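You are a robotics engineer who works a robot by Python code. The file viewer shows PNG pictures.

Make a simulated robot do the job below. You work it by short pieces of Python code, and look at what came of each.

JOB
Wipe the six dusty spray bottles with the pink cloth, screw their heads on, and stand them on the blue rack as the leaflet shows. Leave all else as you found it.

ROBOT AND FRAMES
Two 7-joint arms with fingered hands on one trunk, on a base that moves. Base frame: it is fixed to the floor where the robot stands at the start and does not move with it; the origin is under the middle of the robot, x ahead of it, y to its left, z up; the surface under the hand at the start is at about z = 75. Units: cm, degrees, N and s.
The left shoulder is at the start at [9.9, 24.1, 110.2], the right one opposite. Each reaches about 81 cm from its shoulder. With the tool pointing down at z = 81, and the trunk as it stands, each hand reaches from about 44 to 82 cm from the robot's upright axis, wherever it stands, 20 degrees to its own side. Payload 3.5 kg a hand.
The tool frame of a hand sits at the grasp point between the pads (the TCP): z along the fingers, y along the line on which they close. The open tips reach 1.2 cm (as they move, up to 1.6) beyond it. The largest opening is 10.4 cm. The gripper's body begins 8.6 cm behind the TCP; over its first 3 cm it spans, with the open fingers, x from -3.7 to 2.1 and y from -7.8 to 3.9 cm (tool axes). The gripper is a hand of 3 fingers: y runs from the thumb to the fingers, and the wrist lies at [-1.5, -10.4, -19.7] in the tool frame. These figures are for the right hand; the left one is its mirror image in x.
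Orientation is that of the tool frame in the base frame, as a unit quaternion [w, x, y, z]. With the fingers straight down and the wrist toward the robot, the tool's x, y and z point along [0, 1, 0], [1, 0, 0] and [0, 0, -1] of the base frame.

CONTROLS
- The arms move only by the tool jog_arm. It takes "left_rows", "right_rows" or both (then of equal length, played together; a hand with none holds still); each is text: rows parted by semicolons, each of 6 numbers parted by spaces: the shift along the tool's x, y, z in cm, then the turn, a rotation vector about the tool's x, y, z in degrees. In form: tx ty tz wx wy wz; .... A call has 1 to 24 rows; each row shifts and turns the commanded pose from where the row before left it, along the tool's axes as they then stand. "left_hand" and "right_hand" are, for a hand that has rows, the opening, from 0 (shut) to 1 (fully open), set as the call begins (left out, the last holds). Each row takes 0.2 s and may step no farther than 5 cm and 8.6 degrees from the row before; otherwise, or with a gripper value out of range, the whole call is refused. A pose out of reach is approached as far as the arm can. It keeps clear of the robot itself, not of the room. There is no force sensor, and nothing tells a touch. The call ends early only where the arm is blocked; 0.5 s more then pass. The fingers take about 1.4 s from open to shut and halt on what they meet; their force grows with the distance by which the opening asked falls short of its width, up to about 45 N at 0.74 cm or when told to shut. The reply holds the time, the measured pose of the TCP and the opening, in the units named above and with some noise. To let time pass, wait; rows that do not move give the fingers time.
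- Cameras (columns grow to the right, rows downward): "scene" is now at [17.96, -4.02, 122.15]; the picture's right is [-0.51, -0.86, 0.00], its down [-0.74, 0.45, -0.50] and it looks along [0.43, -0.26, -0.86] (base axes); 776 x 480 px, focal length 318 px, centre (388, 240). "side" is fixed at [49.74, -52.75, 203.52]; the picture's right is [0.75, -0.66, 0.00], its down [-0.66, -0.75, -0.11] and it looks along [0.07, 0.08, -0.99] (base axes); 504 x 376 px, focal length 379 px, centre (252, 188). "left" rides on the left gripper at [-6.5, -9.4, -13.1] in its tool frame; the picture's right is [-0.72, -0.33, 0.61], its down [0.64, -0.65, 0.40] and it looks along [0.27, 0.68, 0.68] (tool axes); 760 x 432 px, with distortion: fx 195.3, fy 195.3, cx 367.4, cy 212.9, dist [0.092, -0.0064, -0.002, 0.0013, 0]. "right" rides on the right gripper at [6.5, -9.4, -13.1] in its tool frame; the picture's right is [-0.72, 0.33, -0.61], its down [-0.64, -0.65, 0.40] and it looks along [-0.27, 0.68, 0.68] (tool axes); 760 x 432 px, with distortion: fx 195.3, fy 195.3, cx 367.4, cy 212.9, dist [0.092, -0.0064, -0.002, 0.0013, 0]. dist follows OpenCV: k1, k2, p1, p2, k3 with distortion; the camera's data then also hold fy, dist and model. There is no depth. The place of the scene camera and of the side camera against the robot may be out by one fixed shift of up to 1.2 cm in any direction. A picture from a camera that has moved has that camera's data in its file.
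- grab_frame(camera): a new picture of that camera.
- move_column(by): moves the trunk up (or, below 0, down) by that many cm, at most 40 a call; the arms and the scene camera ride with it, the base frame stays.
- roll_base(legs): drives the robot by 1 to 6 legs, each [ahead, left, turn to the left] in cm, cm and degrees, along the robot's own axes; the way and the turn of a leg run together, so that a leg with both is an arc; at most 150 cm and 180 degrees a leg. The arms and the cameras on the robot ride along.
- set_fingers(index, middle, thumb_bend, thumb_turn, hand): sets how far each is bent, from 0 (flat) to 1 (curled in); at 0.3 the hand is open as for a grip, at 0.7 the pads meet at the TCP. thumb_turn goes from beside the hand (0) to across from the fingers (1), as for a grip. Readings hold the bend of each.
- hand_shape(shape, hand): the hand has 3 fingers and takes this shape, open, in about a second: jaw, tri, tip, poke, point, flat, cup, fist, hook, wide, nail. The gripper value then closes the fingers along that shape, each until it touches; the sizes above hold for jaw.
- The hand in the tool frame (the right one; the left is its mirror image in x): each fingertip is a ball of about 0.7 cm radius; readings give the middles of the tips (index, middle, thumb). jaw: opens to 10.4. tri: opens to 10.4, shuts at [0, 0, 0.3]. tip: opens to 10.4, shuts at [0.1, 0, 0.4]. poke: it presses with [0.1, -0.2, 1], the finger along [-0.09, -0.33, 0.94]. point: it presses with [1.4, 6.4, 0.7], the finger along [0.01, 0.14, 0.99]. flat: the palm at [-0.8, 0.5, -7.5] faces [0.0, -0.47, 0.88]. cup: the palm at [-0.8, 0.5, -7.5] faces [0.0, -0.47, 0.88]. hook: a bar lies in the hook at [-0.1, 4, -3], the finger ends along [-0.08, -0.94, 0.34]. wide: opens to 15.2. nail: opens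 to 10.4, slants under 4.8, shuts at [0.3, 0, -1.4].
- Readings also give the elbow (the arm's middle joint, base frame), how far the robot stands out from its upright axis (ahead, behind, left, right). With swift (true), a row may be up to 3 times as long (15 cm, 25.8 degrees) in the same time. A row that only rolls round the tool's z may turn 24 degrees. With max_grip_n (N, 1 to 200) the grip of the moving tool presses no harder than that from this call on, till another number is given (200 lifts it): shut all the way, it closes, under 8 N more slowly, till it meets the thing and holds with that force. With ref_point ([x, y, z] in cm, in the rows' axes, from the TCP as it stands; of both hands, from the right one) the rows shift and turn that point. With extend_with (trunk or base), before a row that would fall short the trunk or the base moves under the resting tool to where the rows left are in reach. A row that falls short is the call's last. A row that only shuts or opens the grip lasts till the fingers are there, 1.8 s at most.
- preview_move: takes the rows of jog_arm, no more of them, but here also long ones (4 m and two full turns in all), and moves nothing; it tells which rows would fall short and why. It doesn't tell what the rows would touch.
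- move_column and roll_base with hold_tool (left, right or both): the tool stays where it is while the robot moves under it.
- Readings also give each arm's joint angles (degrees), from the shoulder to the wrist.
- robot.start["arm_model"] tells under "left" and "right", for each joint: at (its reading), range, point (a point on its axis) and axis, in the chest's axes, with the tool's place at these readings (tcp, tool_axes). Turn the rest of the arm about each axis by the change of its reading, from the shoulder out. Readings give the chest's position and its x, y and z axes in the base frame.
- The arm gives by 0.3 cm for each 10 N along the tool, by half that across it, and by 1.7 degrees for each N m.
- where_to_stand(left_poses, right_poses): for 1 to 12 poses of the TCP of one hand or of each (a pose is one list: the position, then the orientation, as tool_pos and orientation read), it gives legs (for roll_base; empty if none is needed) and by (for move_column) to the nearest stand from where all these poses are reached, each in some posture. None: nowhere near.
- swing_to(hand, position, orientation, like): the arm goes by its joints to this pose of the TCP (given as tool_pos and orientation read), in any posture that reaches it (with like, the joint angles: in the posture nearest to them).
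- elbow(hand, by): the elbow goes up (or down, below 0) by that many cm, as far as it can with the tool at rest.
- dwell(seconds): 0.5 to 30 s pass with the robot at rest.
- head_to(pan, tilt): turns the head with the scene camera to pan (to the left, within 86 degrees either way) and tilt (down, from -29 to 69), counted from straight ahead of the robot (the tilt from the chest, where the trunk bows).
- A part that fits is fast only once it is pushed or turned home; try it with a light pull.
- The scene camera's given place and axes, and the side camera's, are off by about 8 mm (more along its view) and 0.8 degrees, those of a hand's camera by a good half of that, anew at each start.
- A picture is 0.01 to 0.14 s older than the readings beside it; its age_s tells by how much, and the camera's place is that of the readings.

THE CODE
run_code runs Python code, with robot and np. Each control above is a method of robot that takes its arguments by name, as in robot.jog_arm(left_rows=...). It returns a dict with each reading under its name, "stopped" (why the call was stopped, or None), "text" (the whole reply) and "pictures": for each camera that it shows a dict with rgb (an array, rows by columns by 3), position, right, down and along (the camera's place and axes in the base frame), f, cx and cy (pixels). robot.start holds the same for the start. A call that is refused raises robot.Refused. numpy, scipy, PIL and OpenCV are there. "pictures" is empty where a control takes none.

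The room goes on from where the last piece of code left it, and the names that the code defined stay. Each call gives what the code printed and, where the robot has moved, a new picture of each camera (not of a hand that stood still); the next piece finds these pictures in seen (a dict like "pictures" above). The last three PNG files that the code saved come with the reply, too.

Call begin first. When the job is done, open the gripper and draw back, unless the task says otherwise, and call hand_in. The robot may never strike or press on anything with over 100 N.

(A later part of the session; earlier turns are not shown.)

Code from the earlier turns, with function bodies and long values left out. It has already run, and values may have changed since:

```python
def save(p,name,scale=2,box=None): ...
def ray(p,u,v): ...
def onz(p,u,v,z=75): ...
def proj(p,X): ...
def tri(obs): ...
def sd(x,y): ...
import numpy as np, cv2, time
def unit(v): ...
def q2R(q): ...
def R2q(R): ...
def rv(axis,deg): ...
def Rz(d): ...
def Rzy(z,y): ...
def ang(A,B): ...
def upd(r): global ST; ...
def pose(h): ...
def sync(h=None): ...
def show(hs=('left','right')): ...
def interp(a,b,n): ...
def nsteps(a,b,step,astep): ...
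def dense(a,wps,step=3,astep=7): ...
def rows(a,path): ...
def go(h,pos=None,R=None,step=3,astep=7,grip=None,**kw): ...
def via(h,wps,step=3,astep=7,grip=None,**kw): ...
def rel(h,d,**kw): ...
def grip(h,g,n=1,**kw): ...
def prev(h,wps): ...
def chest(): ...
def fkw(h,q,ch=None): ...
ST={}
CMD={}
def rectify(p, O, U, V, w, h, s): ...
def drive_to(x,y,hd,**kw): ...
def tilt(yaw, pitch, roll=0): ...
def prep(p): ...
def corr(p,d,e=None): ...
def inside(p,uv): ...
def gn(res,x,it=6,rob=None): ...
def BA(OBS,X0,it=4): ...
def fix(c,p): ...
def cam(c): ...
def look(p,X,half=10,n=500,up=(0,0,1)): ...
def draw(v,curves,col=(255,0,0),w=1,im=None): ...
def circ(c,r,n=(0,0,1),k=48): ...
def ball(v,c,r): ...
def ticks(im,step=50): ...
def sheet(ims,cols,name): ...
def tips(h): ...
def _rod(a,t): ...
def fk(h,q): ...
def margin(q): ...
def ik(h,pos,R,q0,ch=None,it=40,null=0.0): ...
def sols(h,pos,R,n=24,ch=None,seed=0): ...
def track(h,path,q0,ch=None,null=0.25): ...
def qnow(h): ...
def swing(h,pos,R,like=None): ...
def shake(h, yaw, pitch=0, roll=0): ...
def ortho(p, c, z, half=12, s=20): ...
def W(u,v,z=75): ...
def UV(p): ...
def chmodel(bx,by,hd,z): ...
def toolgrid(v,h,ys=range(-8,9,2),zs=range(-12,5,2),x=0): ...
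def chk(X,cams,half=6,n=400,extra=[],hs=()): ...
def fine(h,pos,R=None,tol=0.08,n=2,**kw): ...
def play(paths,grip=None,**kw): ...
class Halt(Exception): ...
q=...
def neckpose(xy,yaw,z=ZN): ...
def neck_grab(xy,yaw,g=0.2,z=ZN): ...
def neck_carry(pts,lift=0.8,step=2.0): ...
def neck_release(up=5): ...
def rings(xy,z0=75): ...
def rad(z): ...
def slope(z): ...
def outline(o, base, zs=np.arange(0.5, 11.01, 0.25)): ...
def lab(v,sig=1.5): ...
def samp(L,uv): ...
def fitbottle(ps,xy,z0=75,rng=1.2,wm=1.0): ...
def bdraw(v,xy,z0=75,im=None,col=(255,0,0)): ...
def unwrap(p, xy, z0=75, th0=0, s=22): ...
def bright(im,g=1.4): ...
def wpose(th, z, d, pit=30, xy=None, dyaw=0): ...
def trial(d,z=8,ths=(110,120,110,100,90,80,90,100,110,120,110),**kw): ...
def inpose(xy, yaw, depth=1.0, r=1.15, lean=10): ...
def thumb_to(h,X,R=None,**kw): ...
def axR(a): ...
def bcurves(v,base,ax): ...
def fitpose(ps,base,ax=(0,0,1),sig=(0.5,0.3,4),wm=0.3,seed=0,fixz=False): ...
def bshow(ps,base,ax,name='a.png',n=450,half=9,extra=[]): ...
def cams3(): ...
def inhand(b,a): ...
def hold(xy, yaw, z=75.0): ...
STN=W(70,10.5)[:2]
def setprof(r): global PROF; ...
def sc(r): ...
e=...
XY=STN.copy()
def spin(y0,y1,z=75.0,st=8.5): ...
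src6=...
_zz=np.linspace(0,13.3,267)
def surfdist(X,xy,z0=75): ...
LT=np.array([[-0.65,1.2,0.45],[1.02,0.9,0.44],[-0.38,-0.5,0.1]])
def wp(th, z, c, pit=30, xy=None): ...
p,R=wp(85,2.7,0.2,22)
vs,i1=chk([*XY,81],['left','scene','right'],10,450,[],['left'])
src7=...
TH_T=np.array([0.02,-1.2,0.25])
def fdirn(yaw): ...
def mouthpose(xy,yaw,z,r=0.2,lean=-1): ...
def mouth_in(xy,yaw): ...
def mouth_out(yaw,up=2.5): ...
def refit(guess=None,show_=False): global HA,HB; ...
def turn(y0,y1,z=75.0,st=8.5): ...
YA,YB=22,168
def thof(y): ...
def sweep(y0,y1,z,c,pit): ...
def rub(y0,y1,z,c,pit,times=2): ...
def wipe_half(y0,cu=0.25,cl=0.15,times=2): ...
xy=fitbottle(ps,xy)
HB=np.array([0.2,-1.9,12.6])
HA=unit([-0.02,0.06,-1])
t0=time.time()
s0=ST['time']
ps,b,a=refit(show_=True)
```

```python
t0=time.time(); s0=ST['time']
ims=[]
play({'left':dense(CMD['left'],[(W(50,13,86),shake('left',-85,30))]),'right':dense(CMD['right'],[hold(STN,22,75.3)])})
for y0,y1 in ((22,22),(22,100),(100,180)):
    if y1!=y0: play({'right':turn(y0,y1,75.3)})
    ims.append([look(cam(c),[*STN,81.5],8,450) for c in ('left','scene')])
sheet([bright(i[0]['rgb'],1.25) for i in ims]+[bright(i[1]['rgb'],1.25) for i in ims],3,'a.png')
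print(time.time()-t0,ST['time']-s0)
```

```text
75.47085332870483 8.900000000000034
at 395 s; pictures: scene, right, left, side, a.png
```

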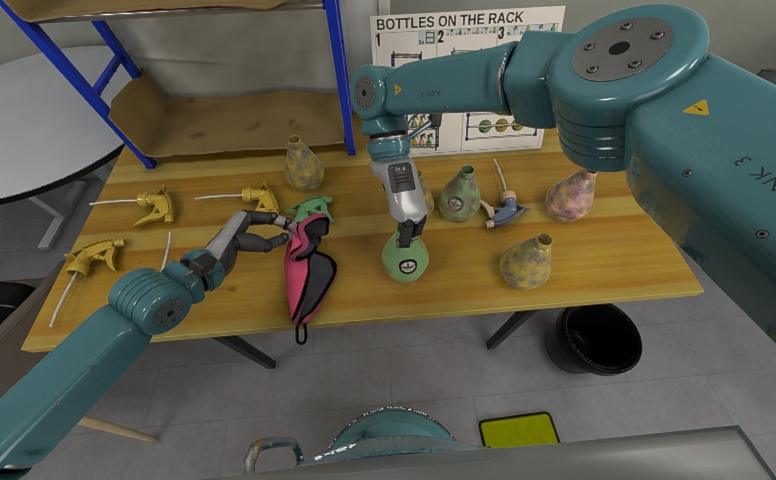

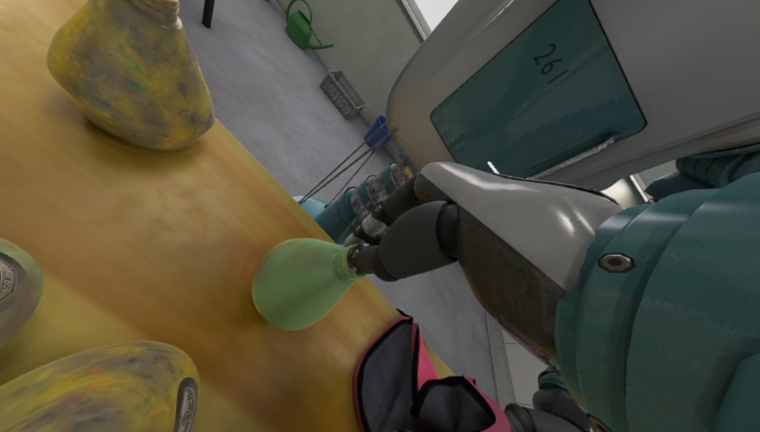

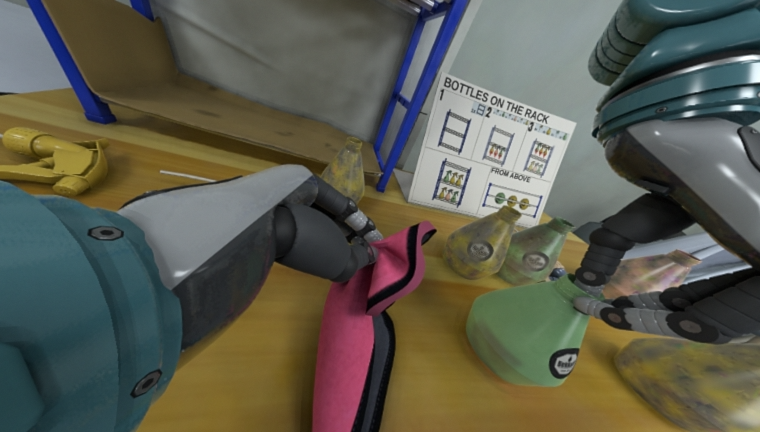

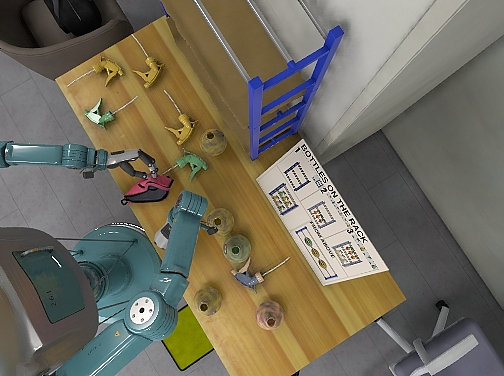

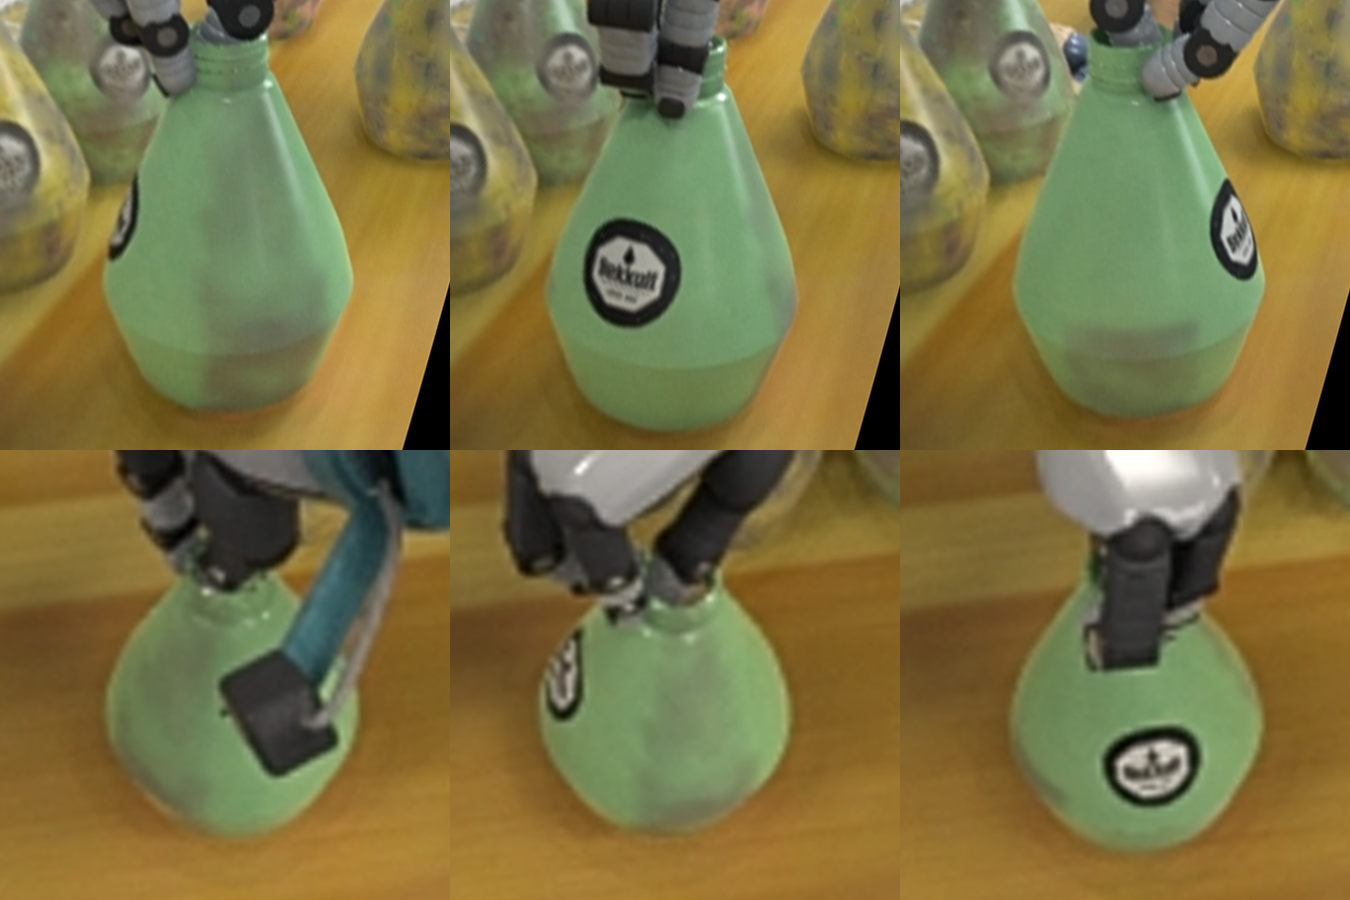

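```python
YA,YB=-5,187
def thof(y): return 114-(y-YA)/(YB-YA)*46
def prev2(r,l):
    return robot.preview_move(right_rows=rows(CMD['right'],r),left_rows=rows(CMD['left'],l))['text']
ys=[187,187,140,90,40,10,-5,-15]
print(prev2([hold(STN,y) for y in ys],[wp(68,7.6,4,28)]+[wp(thof(y),7.6,0.2,28) for y in ys[1:]]))
print(prev2([hold(STN,y) for y in ys],[wp(68,4,4,22)]+[wp(thof(y),2.7,0.2,22) for y in ys[1:]]))
show()
```

```text
every row is in reach
left fingertips at the last pose, as now bent (base frame): [[29.6, -35.7, 83.3], [29.7, -35.0, 81.9], [28.2, -35.5, 82.7]]
right fingertips at the last pose, as now bent (base frame): [[32.7, -38.8, 87.3], [32.3, -40.7, 87.6], [31.6, -39.3, 87.3]]
every row is in reach
left fingertips at the last pose, as now bent (base frame): [[29.0, -34.5, 78.4], [29.2, -34.0, 76.9], [27.7, -34.4, 77.7]]
right fingertips at the last pose, as now bent (base frame): [[32.7, -38.8, 87.3], [32.3, -40.7, 87.6], [31.6, -39.3, 87.3]]
left pos [ 36.41 -20.08  86.23] err [-0.3  -0.37  0.23] aerr 0.1 z [ 0.08 -0.86 -0.5 ] y [1.   0.09 0.  ] gap 0.17 q [  7.  42. -26. 114.  37. -24.  71.] elb [ 3. 15. 97.]
right pos [ 29.79 -38.76  88.02] err [-0.01  0.05 -0.06] aerr 0.3 z [-0.08  0.04 -1.  ] y [-1.    0.    0.08] gap 0.0 q [  96.   -2. -121.   51.  -43.   97.   35.] elb [ 21. -53. 118.]
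 t 394.6 base [-12.28, -26.72, -9.0] chest [-7.93, -27.48, 120.33] stopped None
at 397 s; pictures: scene, side
```

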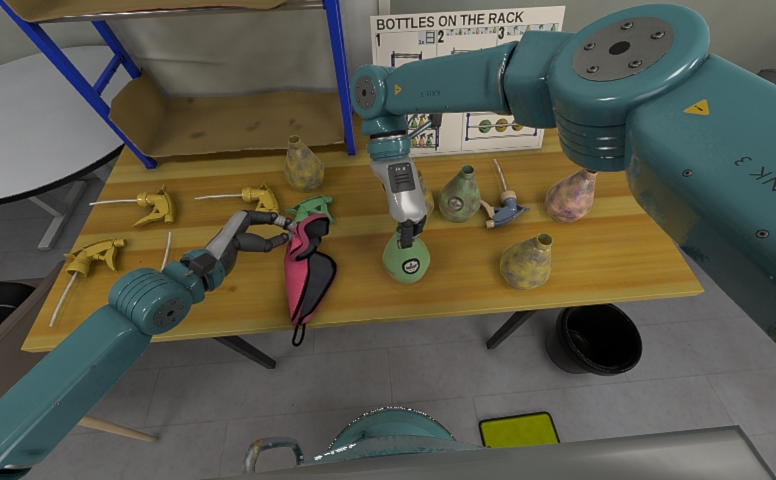

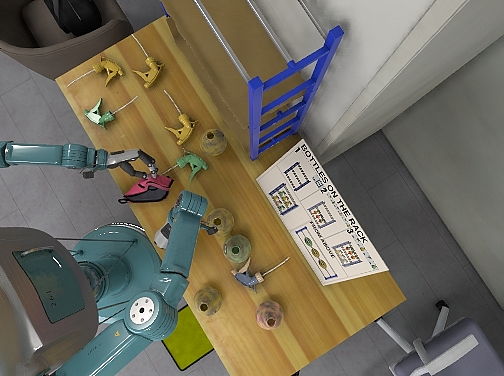

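```python
t0=time.time(); s0=ST['time']
ps,b,a=refit()
play({'right':dense(CMD['right'],[hold(STN,187)]),'left':dense(CMD['left'],[wp(68,4.5,4,24),wp(68,3.0,1.5,22),wp(68,2.7,0.15,22)],2)})
y=rub(187,135,2.7,0.15,22,4)
via('left',[wp(68,4.5,1.5,25),wp(68,7.6,1.3,28),wp(68,7.6,0.25,28)],step=1.7)
y=rub(187,-10,7.6,0.25,28,1)
y=rub(-10,35,7.6,0.25,28,4); th=thof(y)
via('left',[wp(th,6.5,1.5,26),wp(th,3.2,1.5,22),wp(th,2.7,0.15,22)],step=1.7)
y=rub(-10,35,2.7,0.15,22,4)
via('left',[wp(th,3.5,3,25),wp(100,8,8,30),(W(50,13,86),shake('left',-85,30))],step=3); show()
ps,b,a=refit()
ims=[]
for y0,y1 in ((-10,-10),(-10,90),(90,180)):
    if y1!=y0: play({'right':turn(y0,y1,75.05)})
    ims.append([look(cam(c),[*STN,81.5],8,450) for c in ('left','scene')])
sheet([bright(i[0]['rgb'],1.25) for i in ims]+[bright(i[1]['rgb'],1.25) for i in ims],3,'a.png')
print(time.time()-t0,ST['time']-s0)
```

```text
bottle [ 29.61 -39.29  75.15] [0.12 0.05 0.99] in hand [ 1.08 -0.87 12.8 ] [-0.09 -0.03 -1.  ]
NOTE ['right hand out of reach, approached as far as the arm can: row 19 (row 19: joint 5, 7 at its end (1 is at the shoulder); short by 0.1 cm and 3.0 degrees)']
STOPPED None
Traceback (most recent call last):
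  File "code58", line 7, in <module>
    y=rub(187,-10,7.6,0.25,28,1)
  File "code35", line 18, in play
    raise Halt('move ended short')
Halt: move ended short
at 417 s; pictures: scene, right, left, side
```

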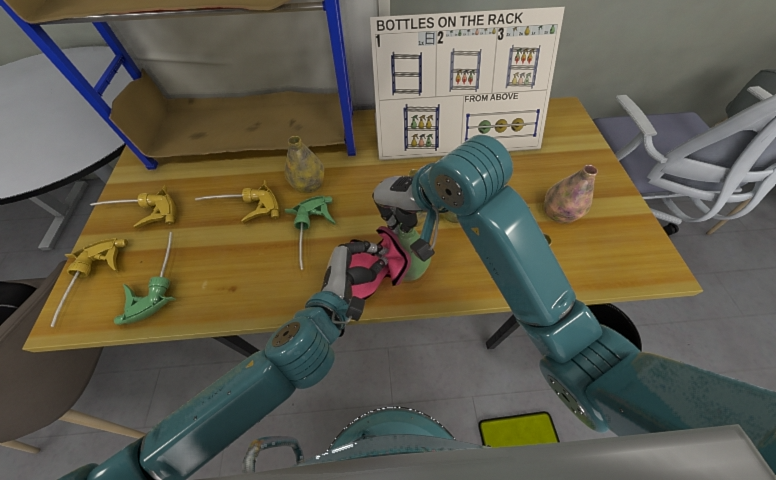

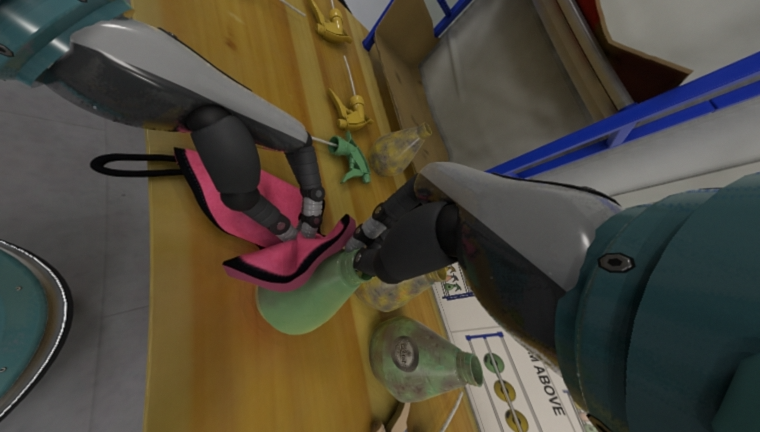

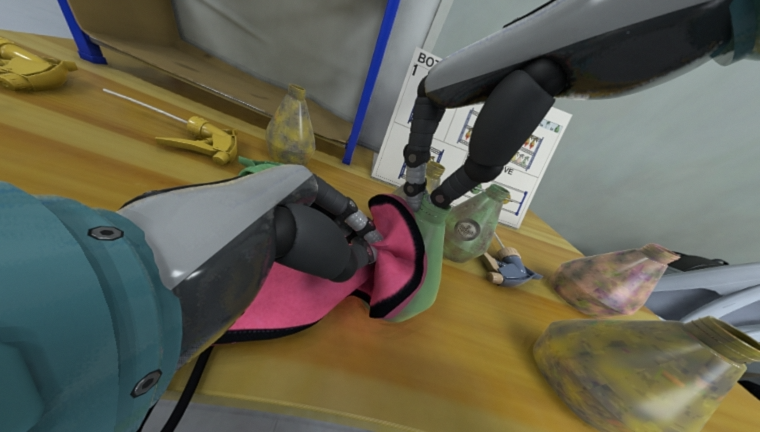

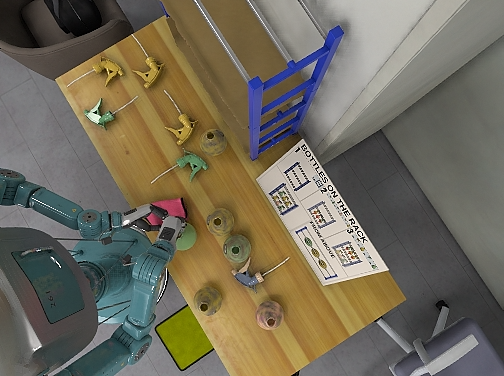

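```python
t0=time.time(); s0=ST['time']
show()
via('left',[wp(100,8,8,30),(W(50,13,86),shake('left',-85,30))],step=3)
ps,b,a=refit()
R=pose('right')[1]; yaw=np.degrees(np.arctan2(R[1,1],R[0,1])); print(yaw)
go('right',*hold(b[:2],yaw)); mouth_out(yaw); rel('right',[0,0,12],step=4)
p,R=mouthpose(STN,100,103)
q,e=ik('right',p,R,[60,20,-60,90,85,-85,-50],null=0.1); print(q,e)
swing('right',p,R,q); show('right')
ps=cams3(); xy=fitbottle(ps,STN); print(xy)
sheet([bright(bdraw(look(p,[*xy,81.5],8,450),xy),1.25) for p in ps],3,'a.png')
print(time.time()-t0,ST['time']-s0)
```

```text
left pos [ 29.23 -35.21  83.15] err [0. 0. 0.] aerr 0.0 z [ 0.24 -0.85 -0.47] y [0.96 0.27 0.01] gap 0.17 q [ 10.  22. -54. 112. -34. -41. 126.] elb [ 2.  5. 92.]
right pos [ 32.12 -38.24  87.71] err [0. 0. 0.] aerr 0.0 z [ 0.03 -0.09 -1.  ] y [ 0.83  0.56 -0.03] gap 0.0 q [  28.    4.  -30.  113. -164.   92.  172.] elb [  3. -55.  93.]
 t 417.4 base [-12.28, -26.72, -9.0] chest [-7.93, -27.42, 120.46] stopped None
bottle [ 30.69 -40.28  75.23] [0.04 0.06 1.  ] in hand [ 0.28 -2.   12.57] [-0.07  0.04 -1.  ]
34.339826787228034
NOTE ['right hand out of reach, approached as far as the arm can: row 3 (row 3: joint 6, 7 at its end (1 is at the shoulder); short by 0.9 cm and 0.0 degrees)']
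STOPPED None
Traceback (most recent call last):
  File "code59", line 7, in <module>
    go('right',*hold(b[:2],yaw)); mouth_out(yaw); rel('right',[0,0,12],step=4)
                                                  ~~~^^^^^^^^^^^^^^^^^^^^^^^^^
  File "code35", line 18, in play
    raise Halt('move ended short')
Halt: move ended short
at 427 s; pictures: scene, right, left, side
```

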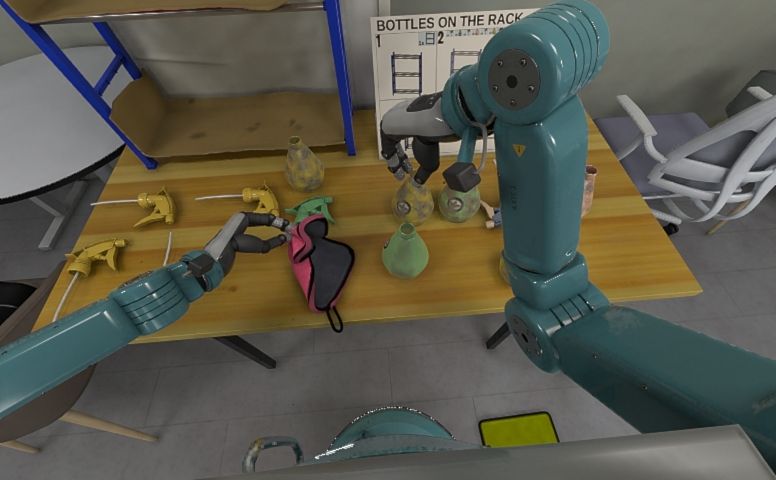

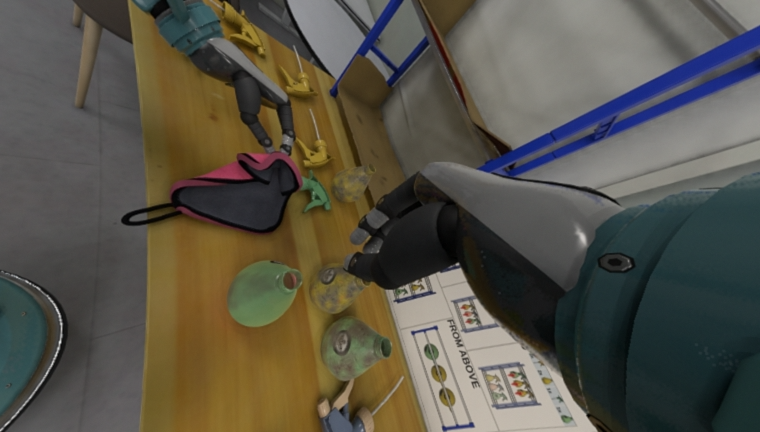

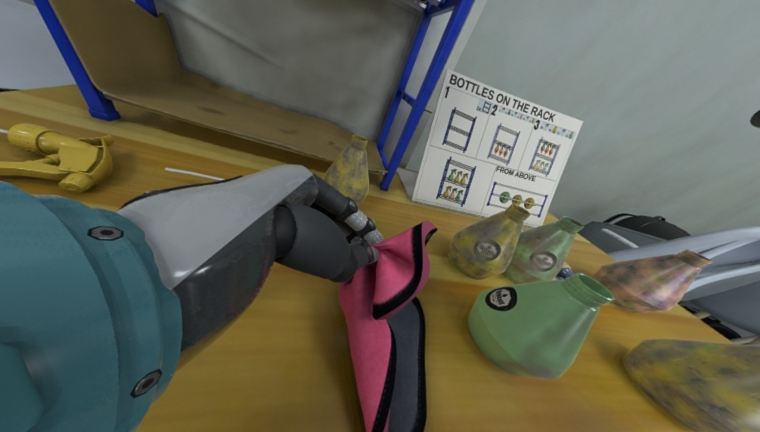

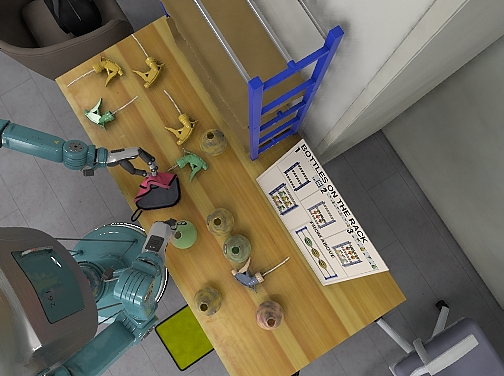

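```python
def handpts(h,p,R):
    s=1 if h=='right' else -1
    P=np.array([[0,0,1],[0,6,0],[0,-6,0],[0,4,-8],[6.5*s,-9.4,-13.1],[-1.5*s,-10.4,-19.7]]); return p+P@R.T
def swingchk(h,q1):
    q0=qnow(h); out=[]
    for t in np.linspace(0,1,11):
        p,R,pts,_=fkw(h,q0+(q1-q0)*t); P=np.vstack([handpts(h,p,R),pts[3]])
        out.append(np.r_[p,P[:,2].min(),max(UV(x)[1] for x in P)])
    return np.array(out)
p,R=mouthpose(STN,70,103)
q,e=ik('right',p,R,[60,20,-60,90,85,-85,-30],null=0.05); print(q,e); print(swingchk('right',q))
t0=time.time(); s0=ST['time']
swing('right',p,R,q); show('right')
ps=cams3(); xy=fitbottle(ps,STN); print(xy)
sheet([bright(bdraw(look(p,[*xy,81.5],8,450),xy),1.25) for p in ps],3,'a.png')
print(time.time()-t0,ST['time']-s0)
```

```text
[ 73.83  28.04 -53.91 105.77  81.58 -82.64 -10.41] 5.8496445605353035e-05
[[ 31.49 -39.27 101.08  96.44  15.24]
 [ 32.34 -31.21 106.2   97.44  11.57]
 [ 29.36 -24.62 113.13  98.56   8.39]
 [ 25.58 -21.85 121.41  99.81   5.74]
 [ 24.78 -22.87 129.51 101.17   5.15]
 [ 28.78 -25.72 134.82 102.63   8.67]
 [ 36.09 -28.26 134.75 104.16  14.8 ]
 [ 42.67 -29.76 128.61 105.76  21.24]
 [ 44.54 -31.02 118.58 107.4   24.93]
 [ 40.26 -33.41 108.83 106.47  21.42]
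 [ 31.64 -37.77 103.23 102.23  11.95]]
right pos [ 31.69 -37.83 103.25] err [ 0.05 -0.06  0.02] aerr 0.3 z [-0.   -0.01 -1.  ] y [ 0.34  0.94 -0.01] gap 0.91 q [ 74.  28. -55. 106.  82. -82. -10.] elb [ 14. -68. 111.]
 t 434.6 base [-12.28, -26.71, -9.0] chest [-7.92, -27.4, 120.46] stopped None
[ 31.11 -39.41]
59.00417184829712 7.900000000000034
at 435 s; pictures: scene, right, side, a.png
```

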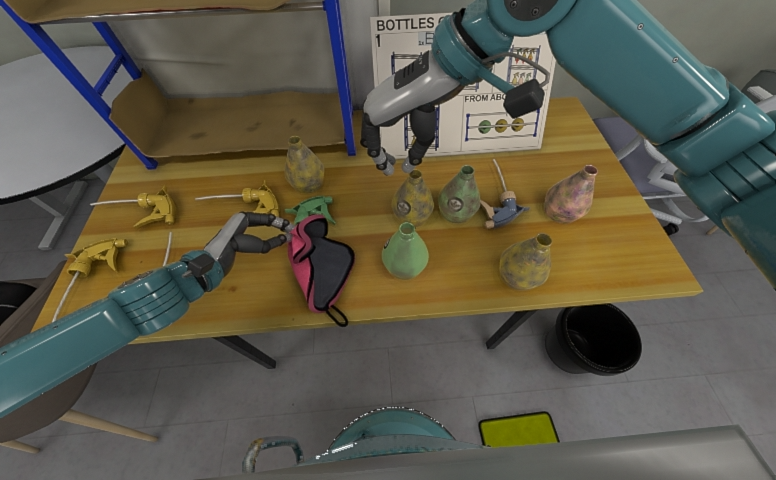

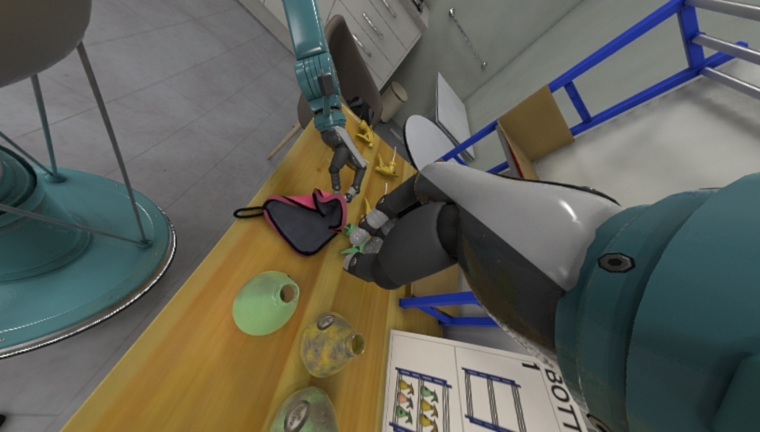

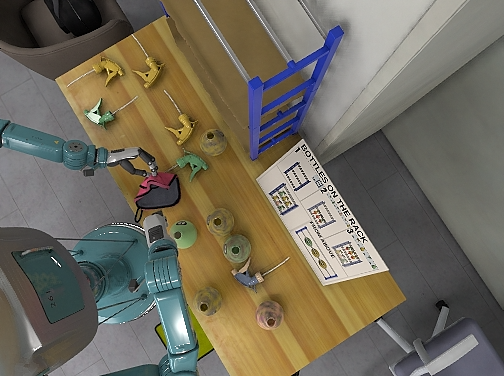

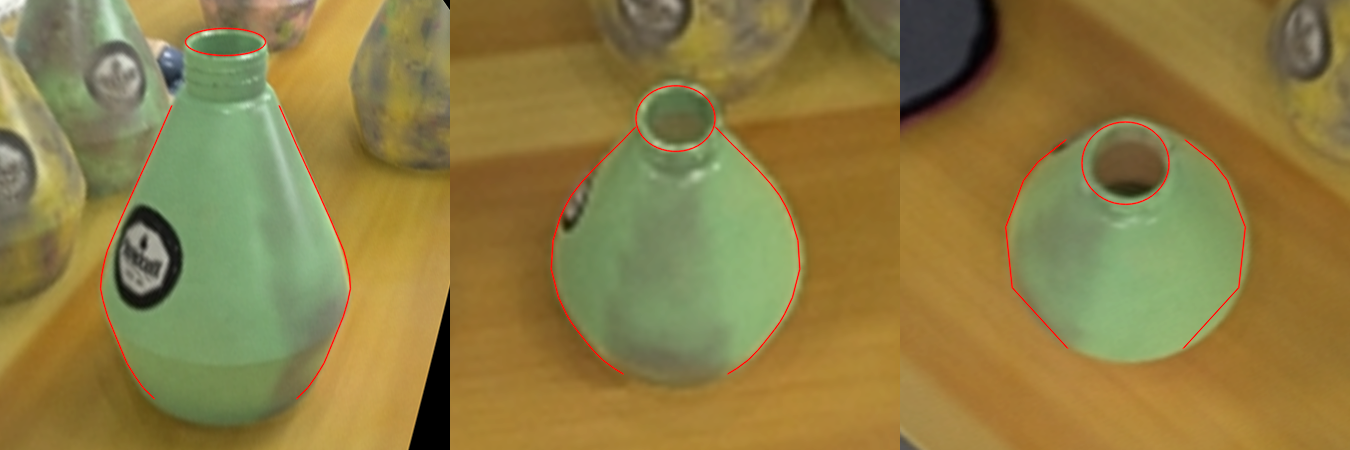

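```python
YA,YB=0,176
def thof(y): return 112-(y-YA)/(YB-YA)*45
def elb(zt=104.5):
    z=ST['right_elbow'][2]
    if z>zt+2.5:
        r=upd(robot.elbow(hand='right',by=float(zt-z))); print('elbow',z,'->',ST['right_elbow'][2],np.round(qnow('right')))
def grab(xy,yaw):
    global HB,HA
    mouth_in(xy,yaw); HB=np.array([0.1,-1.6,12.55]); HA=unit([-0.01,0.03,-1]); return refit()
PARK=(W(50,13,86),shake('left',-85,30))
def wipe(y0,y1,times=2,cu=0.2,cl=0.1):
    th=thof(y0)
    play({'left':dense(CMD['left'],[wp(th,7.6,4,28)],3.5,8),'right':dense(CMD['right'],[hold(STN,y0)],3,8.4)})
    go('left',*wp(th,7.6,cu,28),step=1.3)
    y=rub(y0,y1,7.6,cu,28,times); th=thof(y)
    if y<60: elb()
    via('left',[wp(th,6.5,1.5,26),wp(th,3.2,1.5,22),wp(th,2.7,cl,22)],step=1.7)
    y=rub(y,y0+y1-y,2.7,cl,22,times); th=thof(y)
    via('left',[wp(th,3.5,3,25),wp((th+90)/2,8,8,30),PARK],step=3.5,astep=8)
    if y<60: elb()
    return y
t0=time.time(); s0=ST['time']
via('right',[mouthpose(xy,100,96),mouthpose(xy,140,90)],astep=8.4); show('right')
grab(xy,140)
y=wipe(120,35,3); show()
ims=[]
ps,b,a=refit()
for y0,y1 in ((y,y),(y,30),(30,175)):
    if y1!=y0: play({'right':turn(y0,y1,75.05)})
    ims.append([look(cam(c),[*STN,81.5],8,450) for c in ('left','scene','right')])
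sheet([bright(i[k]['rgb'],1.25) for k in range(3) for i in ims],3,'a.png')
print(time.time()-t0,ST['time']-s0)
```

```text
right pos [ 30.02 -38.41  90.18] err [-0.03  0.08 -0.05] aerr 0.3 z [ 0.01 -0.01 -1.  ] y [-0.77  0.64 -0.01] gap 0.91 q [  70.   14.  -65.   72.   96. -102.  -92.] elb [ 16. -60. 108.]
 t 439.4 base [-12.28, -26.71, -9.0] chest [-7.93, -27.4, 120.46] stopped None
in: thumb [-0.01  0.04 -0.98] gap 0.31 [[0.63, 0.3, 0.3], [-1.12, 0.5, 0.31], [0.03, -0.71, 0.18]]
bottle [ 31.91 -39.75  75.1 ] [-0.06  0.04  1.  ] in hand [-0.11 -1.87 12.55] [ 0.    0.06 -1.  ]
left pos [ 36.58 -19.67  85.76] err [-0.13  0.04 -0.24] aerr 0.2 z [ 0.07 -0.86 -0.5 ] y [ 1.    0.09 -0.  ] gap 0.18 q [ 34.  59. -67. 112. -20. -17. 147.] elb [ 10.  19. 105.]
right pos [ 30.48 -37.9   87.69] err [-0.04  0.24  0.05] aerr 0.3 z [-0.03  0.05 -1.  ] y [-0.5   0.86  0.05] gap 0.22 q [ 66.  19. -65.  75.  98. -88. -80.] elb [ 15. -63. 106.]
 t 463.5 base [-12.28, -26.71, -9.0] chest [-7.95, -27.41, 120.51] stopped None
bottle [ 32.13 -38.92  75.41] [-0.06 -0.02  1.  ] in hand [-0.97 -2.38 12.16] [ 0.07  0.07 -1.  ]
Traceback (most recent call last):
  File "code61", line 30, in <module>
    if y1!=y0: play({'right':turn(y0,y1,75.05)})
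               ~~~~^^^^^^^^^^^^^^^^^^^^^^^^^^^^^
  File "code35", line 11, in play
    r=upd(robot.jog_arm(**a))
          ~~~~~~~~~~~~~^^^^^
Refused: row 1 steps farther than a row can; nothing moved
at 465 s; pictures: scene, right, side
```

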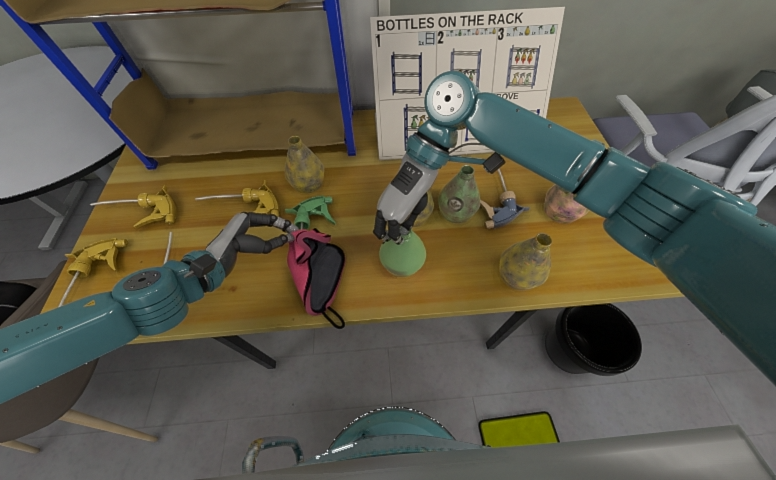

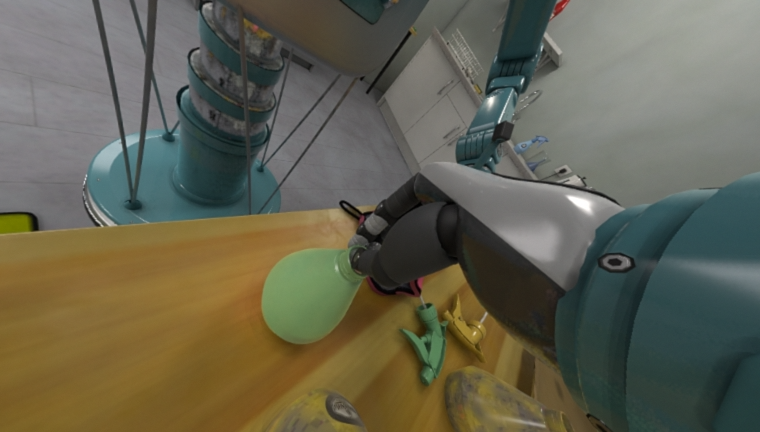

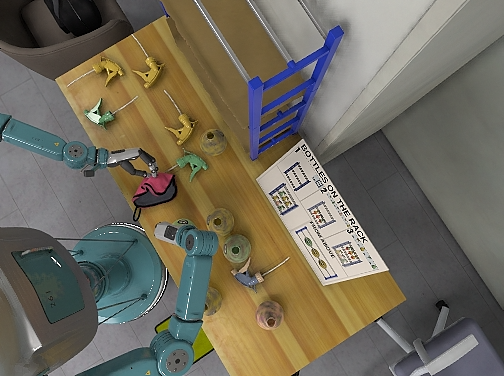

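```python
def turn(y0,y1,z=75.0,st=8.5):
    n=int(np.ceil(abs(y1-y0)/st)); P=[hold(STN,y,z) for y in np.linspace(y0,y1,n+1)[1:]]
    return dense(CMD['right'],[P[0]],3,8.5)+P[1:]
def inspect(ys,y):
    ims=[]
    for y1 in ys:
        if y1!=y: play({'right':turn(y,y1,75.05)}); y=y1
        ims.append([look(cam(c),[*STN,81.5],8,400) for c in ('left','scene','right')])
    sheet([bright(i[k]['rgb'],1.25) for k in range(3) for i in ims],len(ys),'a.png'); return y
t0=time.time(); s0=ST['time']
y=inspect([y,172,20],y)
p=cam('left'); save(p,'b.png',2,(200,120,560,432)); show()
print(time.time()-t0,ST['time']-s0)
```

```text
left pos [ 36.65 -19.61  85.63] err [-0.06  0.1  -0.37] aerr 0.3 z [ 0.07 -0.86 -0.5 ] y [ 1.    0.08 -0.  ] gap 0.18 q [ 34.  59. -67. 112. -20. -17. 146.] elb [ 10.  19. 105.]
right pos [ 32.52 -38.38  87.53] err [-0.01  0.07  0.14] aerr 0.3 z [ 0.04  0.09 -0.99] y [0.94 0.33 0.07] gap 0.04 q [ 62.  35. -77. 116.  31. -65.  54.] elb [  9. -70. 105.]
 t 473.6 base [-12.28, -26.72, -9.0] chest [-8.03, -27.47, 120.47] stopped None
87.90866565704346 10.100000000000023
at 475 s; pictures: scene, right, side, a.png, b.png
```

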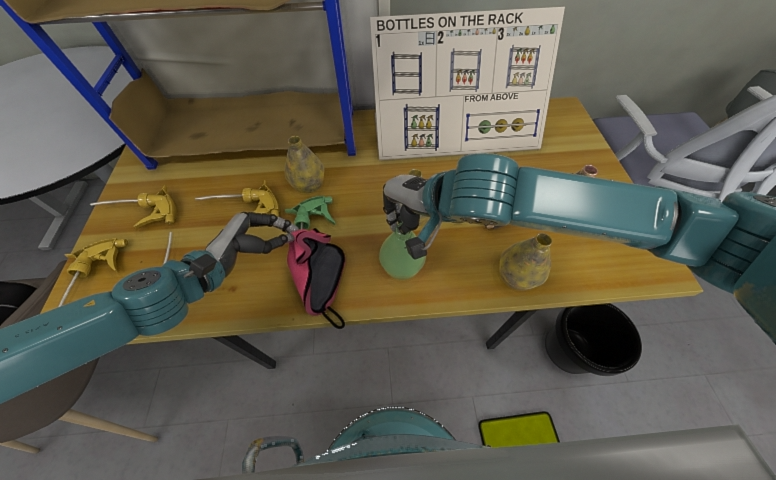

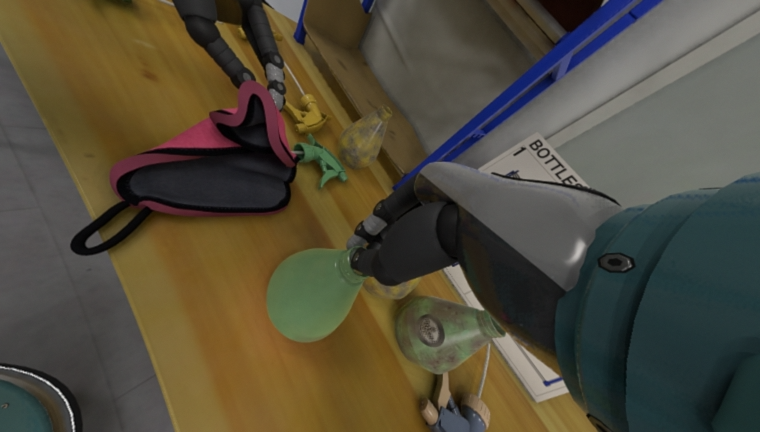

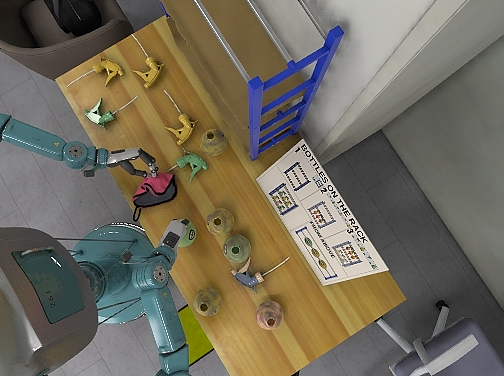

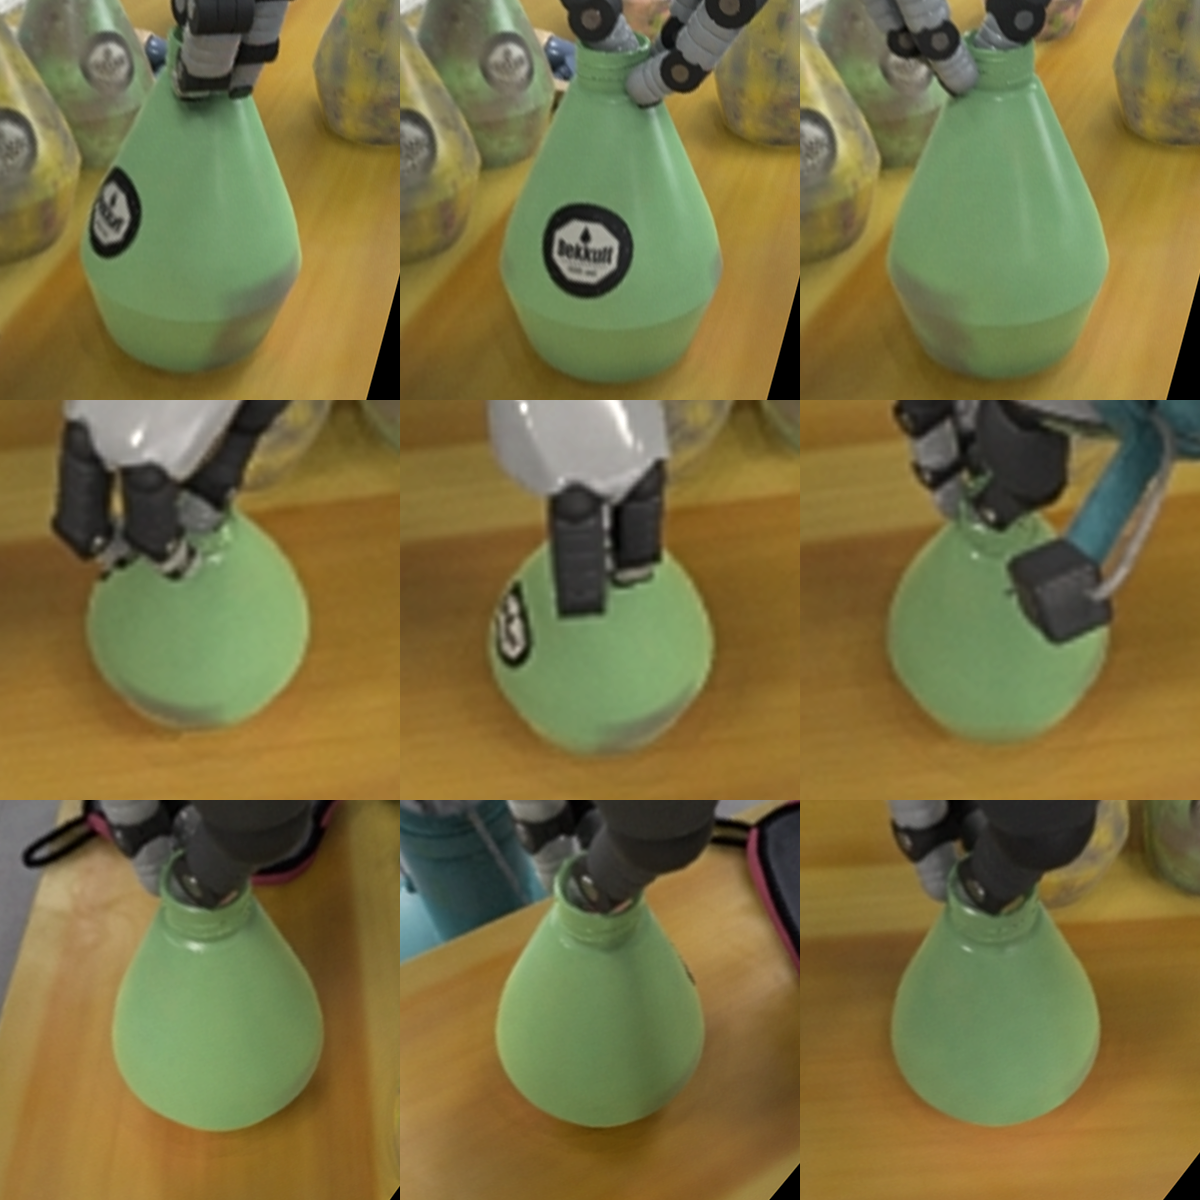

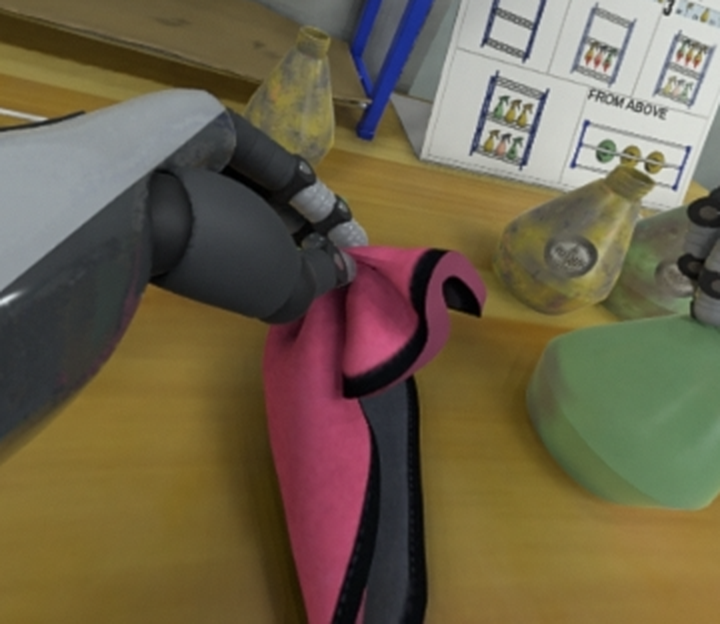

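```python
def lowslide(th,cu,cl,zl=3.6,pl=16):
    return [wp(th,6.4,cu,25),wp(th,5.2,(cu+cl)/2,21),wp(th,4.3,cl,18),wp(th,zl,cl,pl)]
t0=time.time(); s0=ST['time']
ps,b,a=refit()
y=30; th=thof(y)
play({'left':dense(CMD['left'],[wp(th,7.6,4,28)],3.5,8),'right':dense(CMD['right'],[hold(STN,y)],3,8.4)})
via('left',[wp(th,7.6,0.2,28)]+lowslide(th,0.2,-0.3),step=1.3); show()
vs,i1=chk([*STN,80],['left','scene','right'],10,400,[],['left'])
y=rub(30,100,3.6,-0.3,16,3); th=thof(y); show()
vs,i2=chk([*STN,80],['left','scene','right'],10,400,[],['left'])
via('left',[wp(th,4.5,3,22),wp((th+90)/2,8,8,30),PARK],step=3.5,astep=8)
ps,b,a=refit(); bshow(ps,b,a,n=400,extra=i1+i2)
print(time.time()-t0,ST['time']-s0)
```

```text
bottle [ 31.41 -39.05  75.06] [-0.02  0.02  1.  ] in hand [-1.15 -2.16 12.29] [ 0.1   0.06 -0.99]
left pos [ 29.39 -33.76  78.35] err [ 0.1   0.09 -0.35] aerr 0.1 z [ 0.24 -0.93 -0.28] y [ 0.97  0.25 -0.  ] gap 0.17 q [  6.  22. -51.  95. -75. -21. 173.] elb [ 1.  5. 91.]
right pos [ 32.46 -38.39  87.7 ] err [0.08 0.07 0.24] aerr 0.1 z [ 0.01  0.12 -0.99] y [0.87 0.49 0.06] gap 0.11 q [ 64.  38. -78. 113.  42. -56.  41.] elb [  9. -71. 107.]
 t 481.8 base [-12.28, -26.72, -9.0] chest [-7.98, -27.55, 120.52] stopped None
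left pos [ 30.83 -33.52  78.49] err [-0.16  0.01 -0.21] aerr 0.4 z [-0.05 -0.96 -0.27] y [ 1.   -0.06  0.  ] gap 0.17 q [ 12.  24. -44.  88. -49.   6. 149.] elb [ 4.  6. 92.]
right pos [ 30.86 -37.5   87.7 ] err [-0.12  0.21  0.24] aerr 0.4 z [-0.1   0.05 -0.99] y [-0.17  0.98  0.06] gap 0.11 q [ 76.  26. -84.  80. 110. -66. -63.] elb [ 15. -66. 110.]
 t 488.4 base [-12.28, -26.71, -9.0] chest [-8.02, -27.53, 120.5] stopped None
bottle [ 32.66 -39.25  75.36] [-0.13  0.04  0.99] in hand [-2.63 -2.87 11.94] [ 0.22  0.12 -0.97]
205.95899367332458 16.69999999999999
at 490 s; pictures: scene, right, left, side, a.png
```

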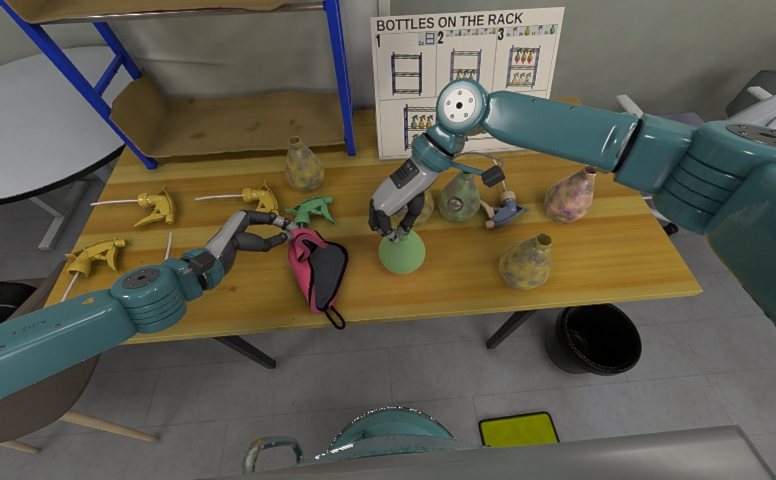

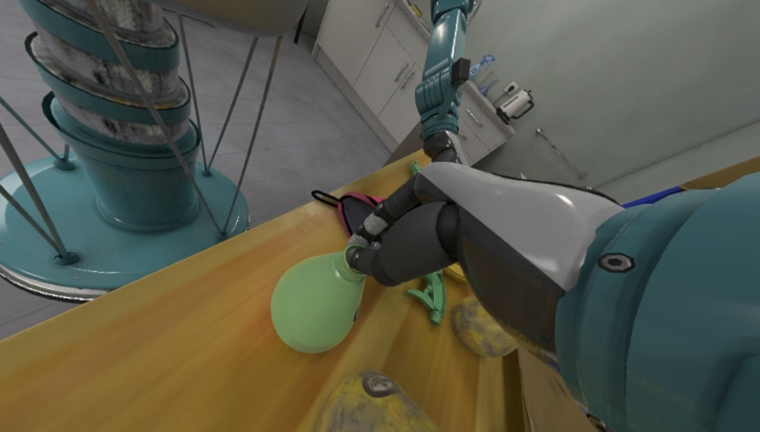

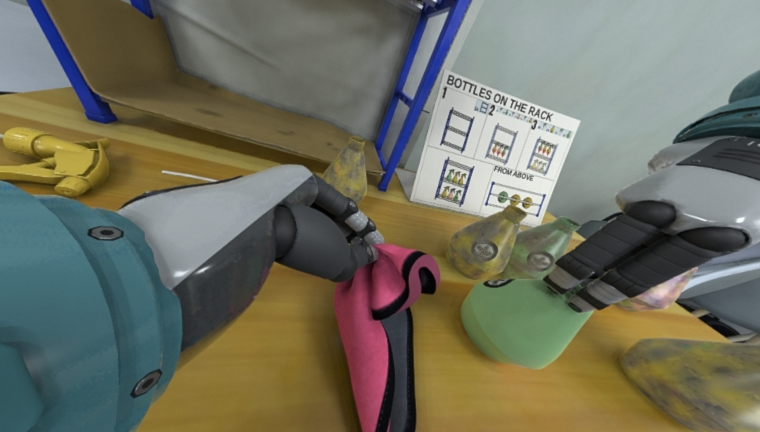

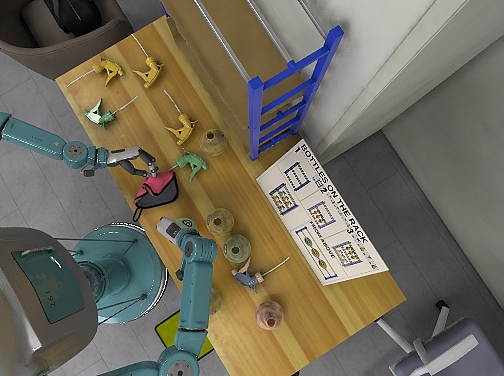

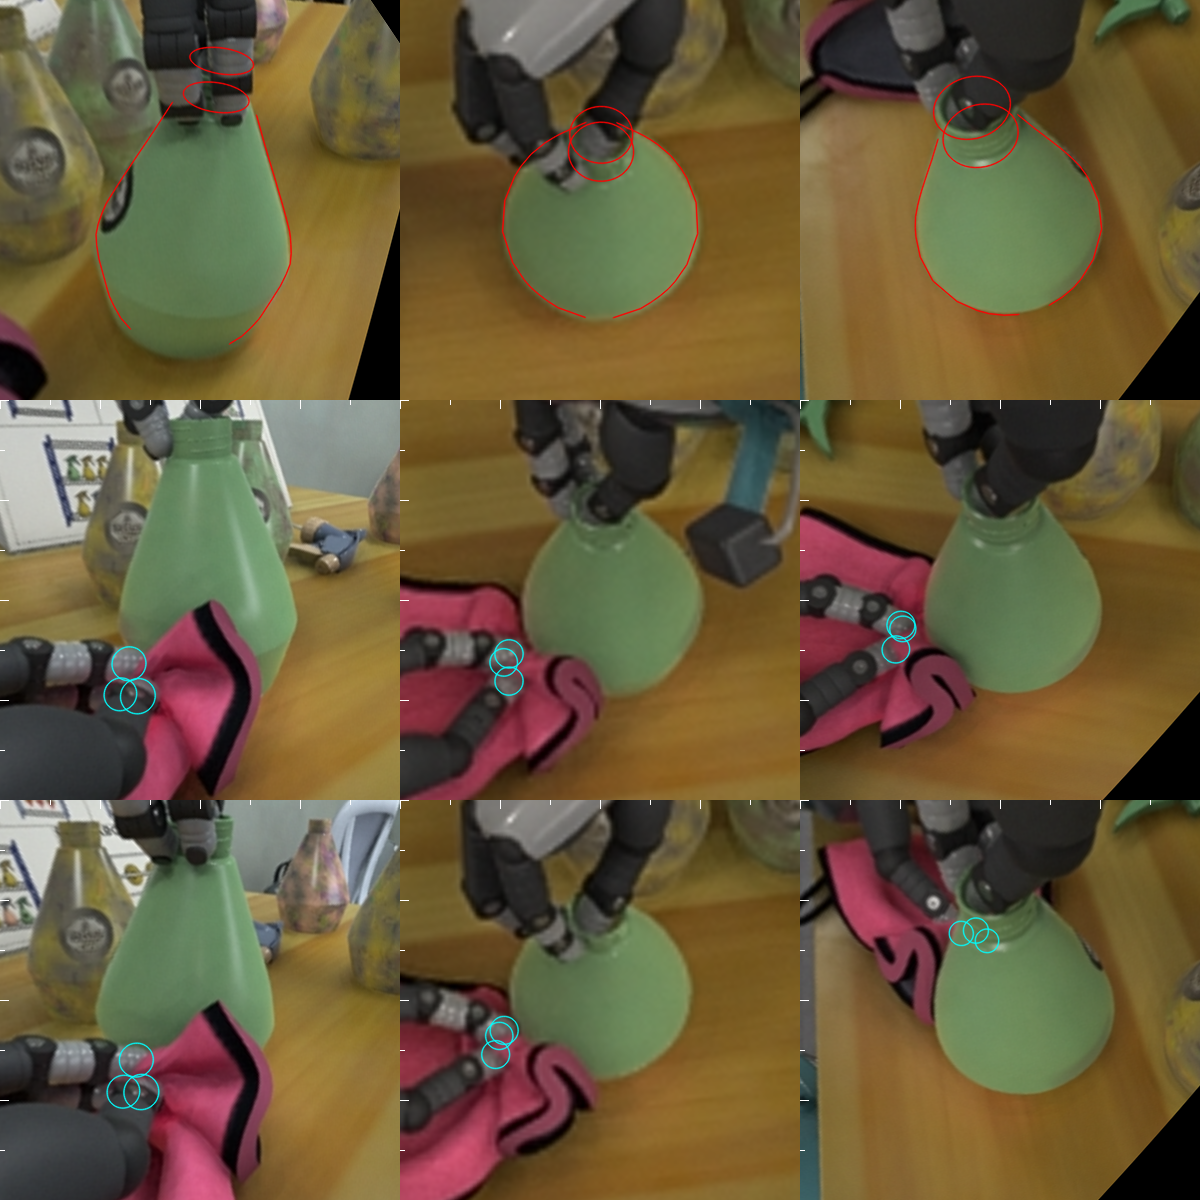

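```python
t0=time.time(); s0=ST['time']
go('right',*hold(STN,100,75.0),step=1,astep=3); mouth_out(100)
ps=cams3(); xy=fitbottle(ps,STN); print(xy)
via('right',[mouthpose(xy,130,91),mouthpose(xy,178,90)],astep=8.4); show('right')
ps2=cams3(); xy=fitbottle(ps2,xy); print(xy)
sheet([bright(look(p,[*xy,81.5],8,450)['rgb'],1.25) for p in ps+ps2[2:]],4,'a.png')
print(time.time()-t0,ST['time']-s0)
```

```text
[ 30.24 -37.73]
right pos [ 28.79 -37.34  90.31] err [-0.05  0.32  0.08] aerr 0.4 z [ 0.01 -0.   -1.  ] y [-1.    0.03 -0.01] gap 0.73 q [  84.    5.  -88.   65.  108. -106. -124.] elb [ 19. -56. 113.]
 t 498.8 base [-12.28, -26.71, -9.0] chest [-7.95, -27.38, 120.38] stopped None
[ 30.18 -37.58]
123.18245100975037 8.5
at 499 s; pictures: scene, right, side, a.png
```

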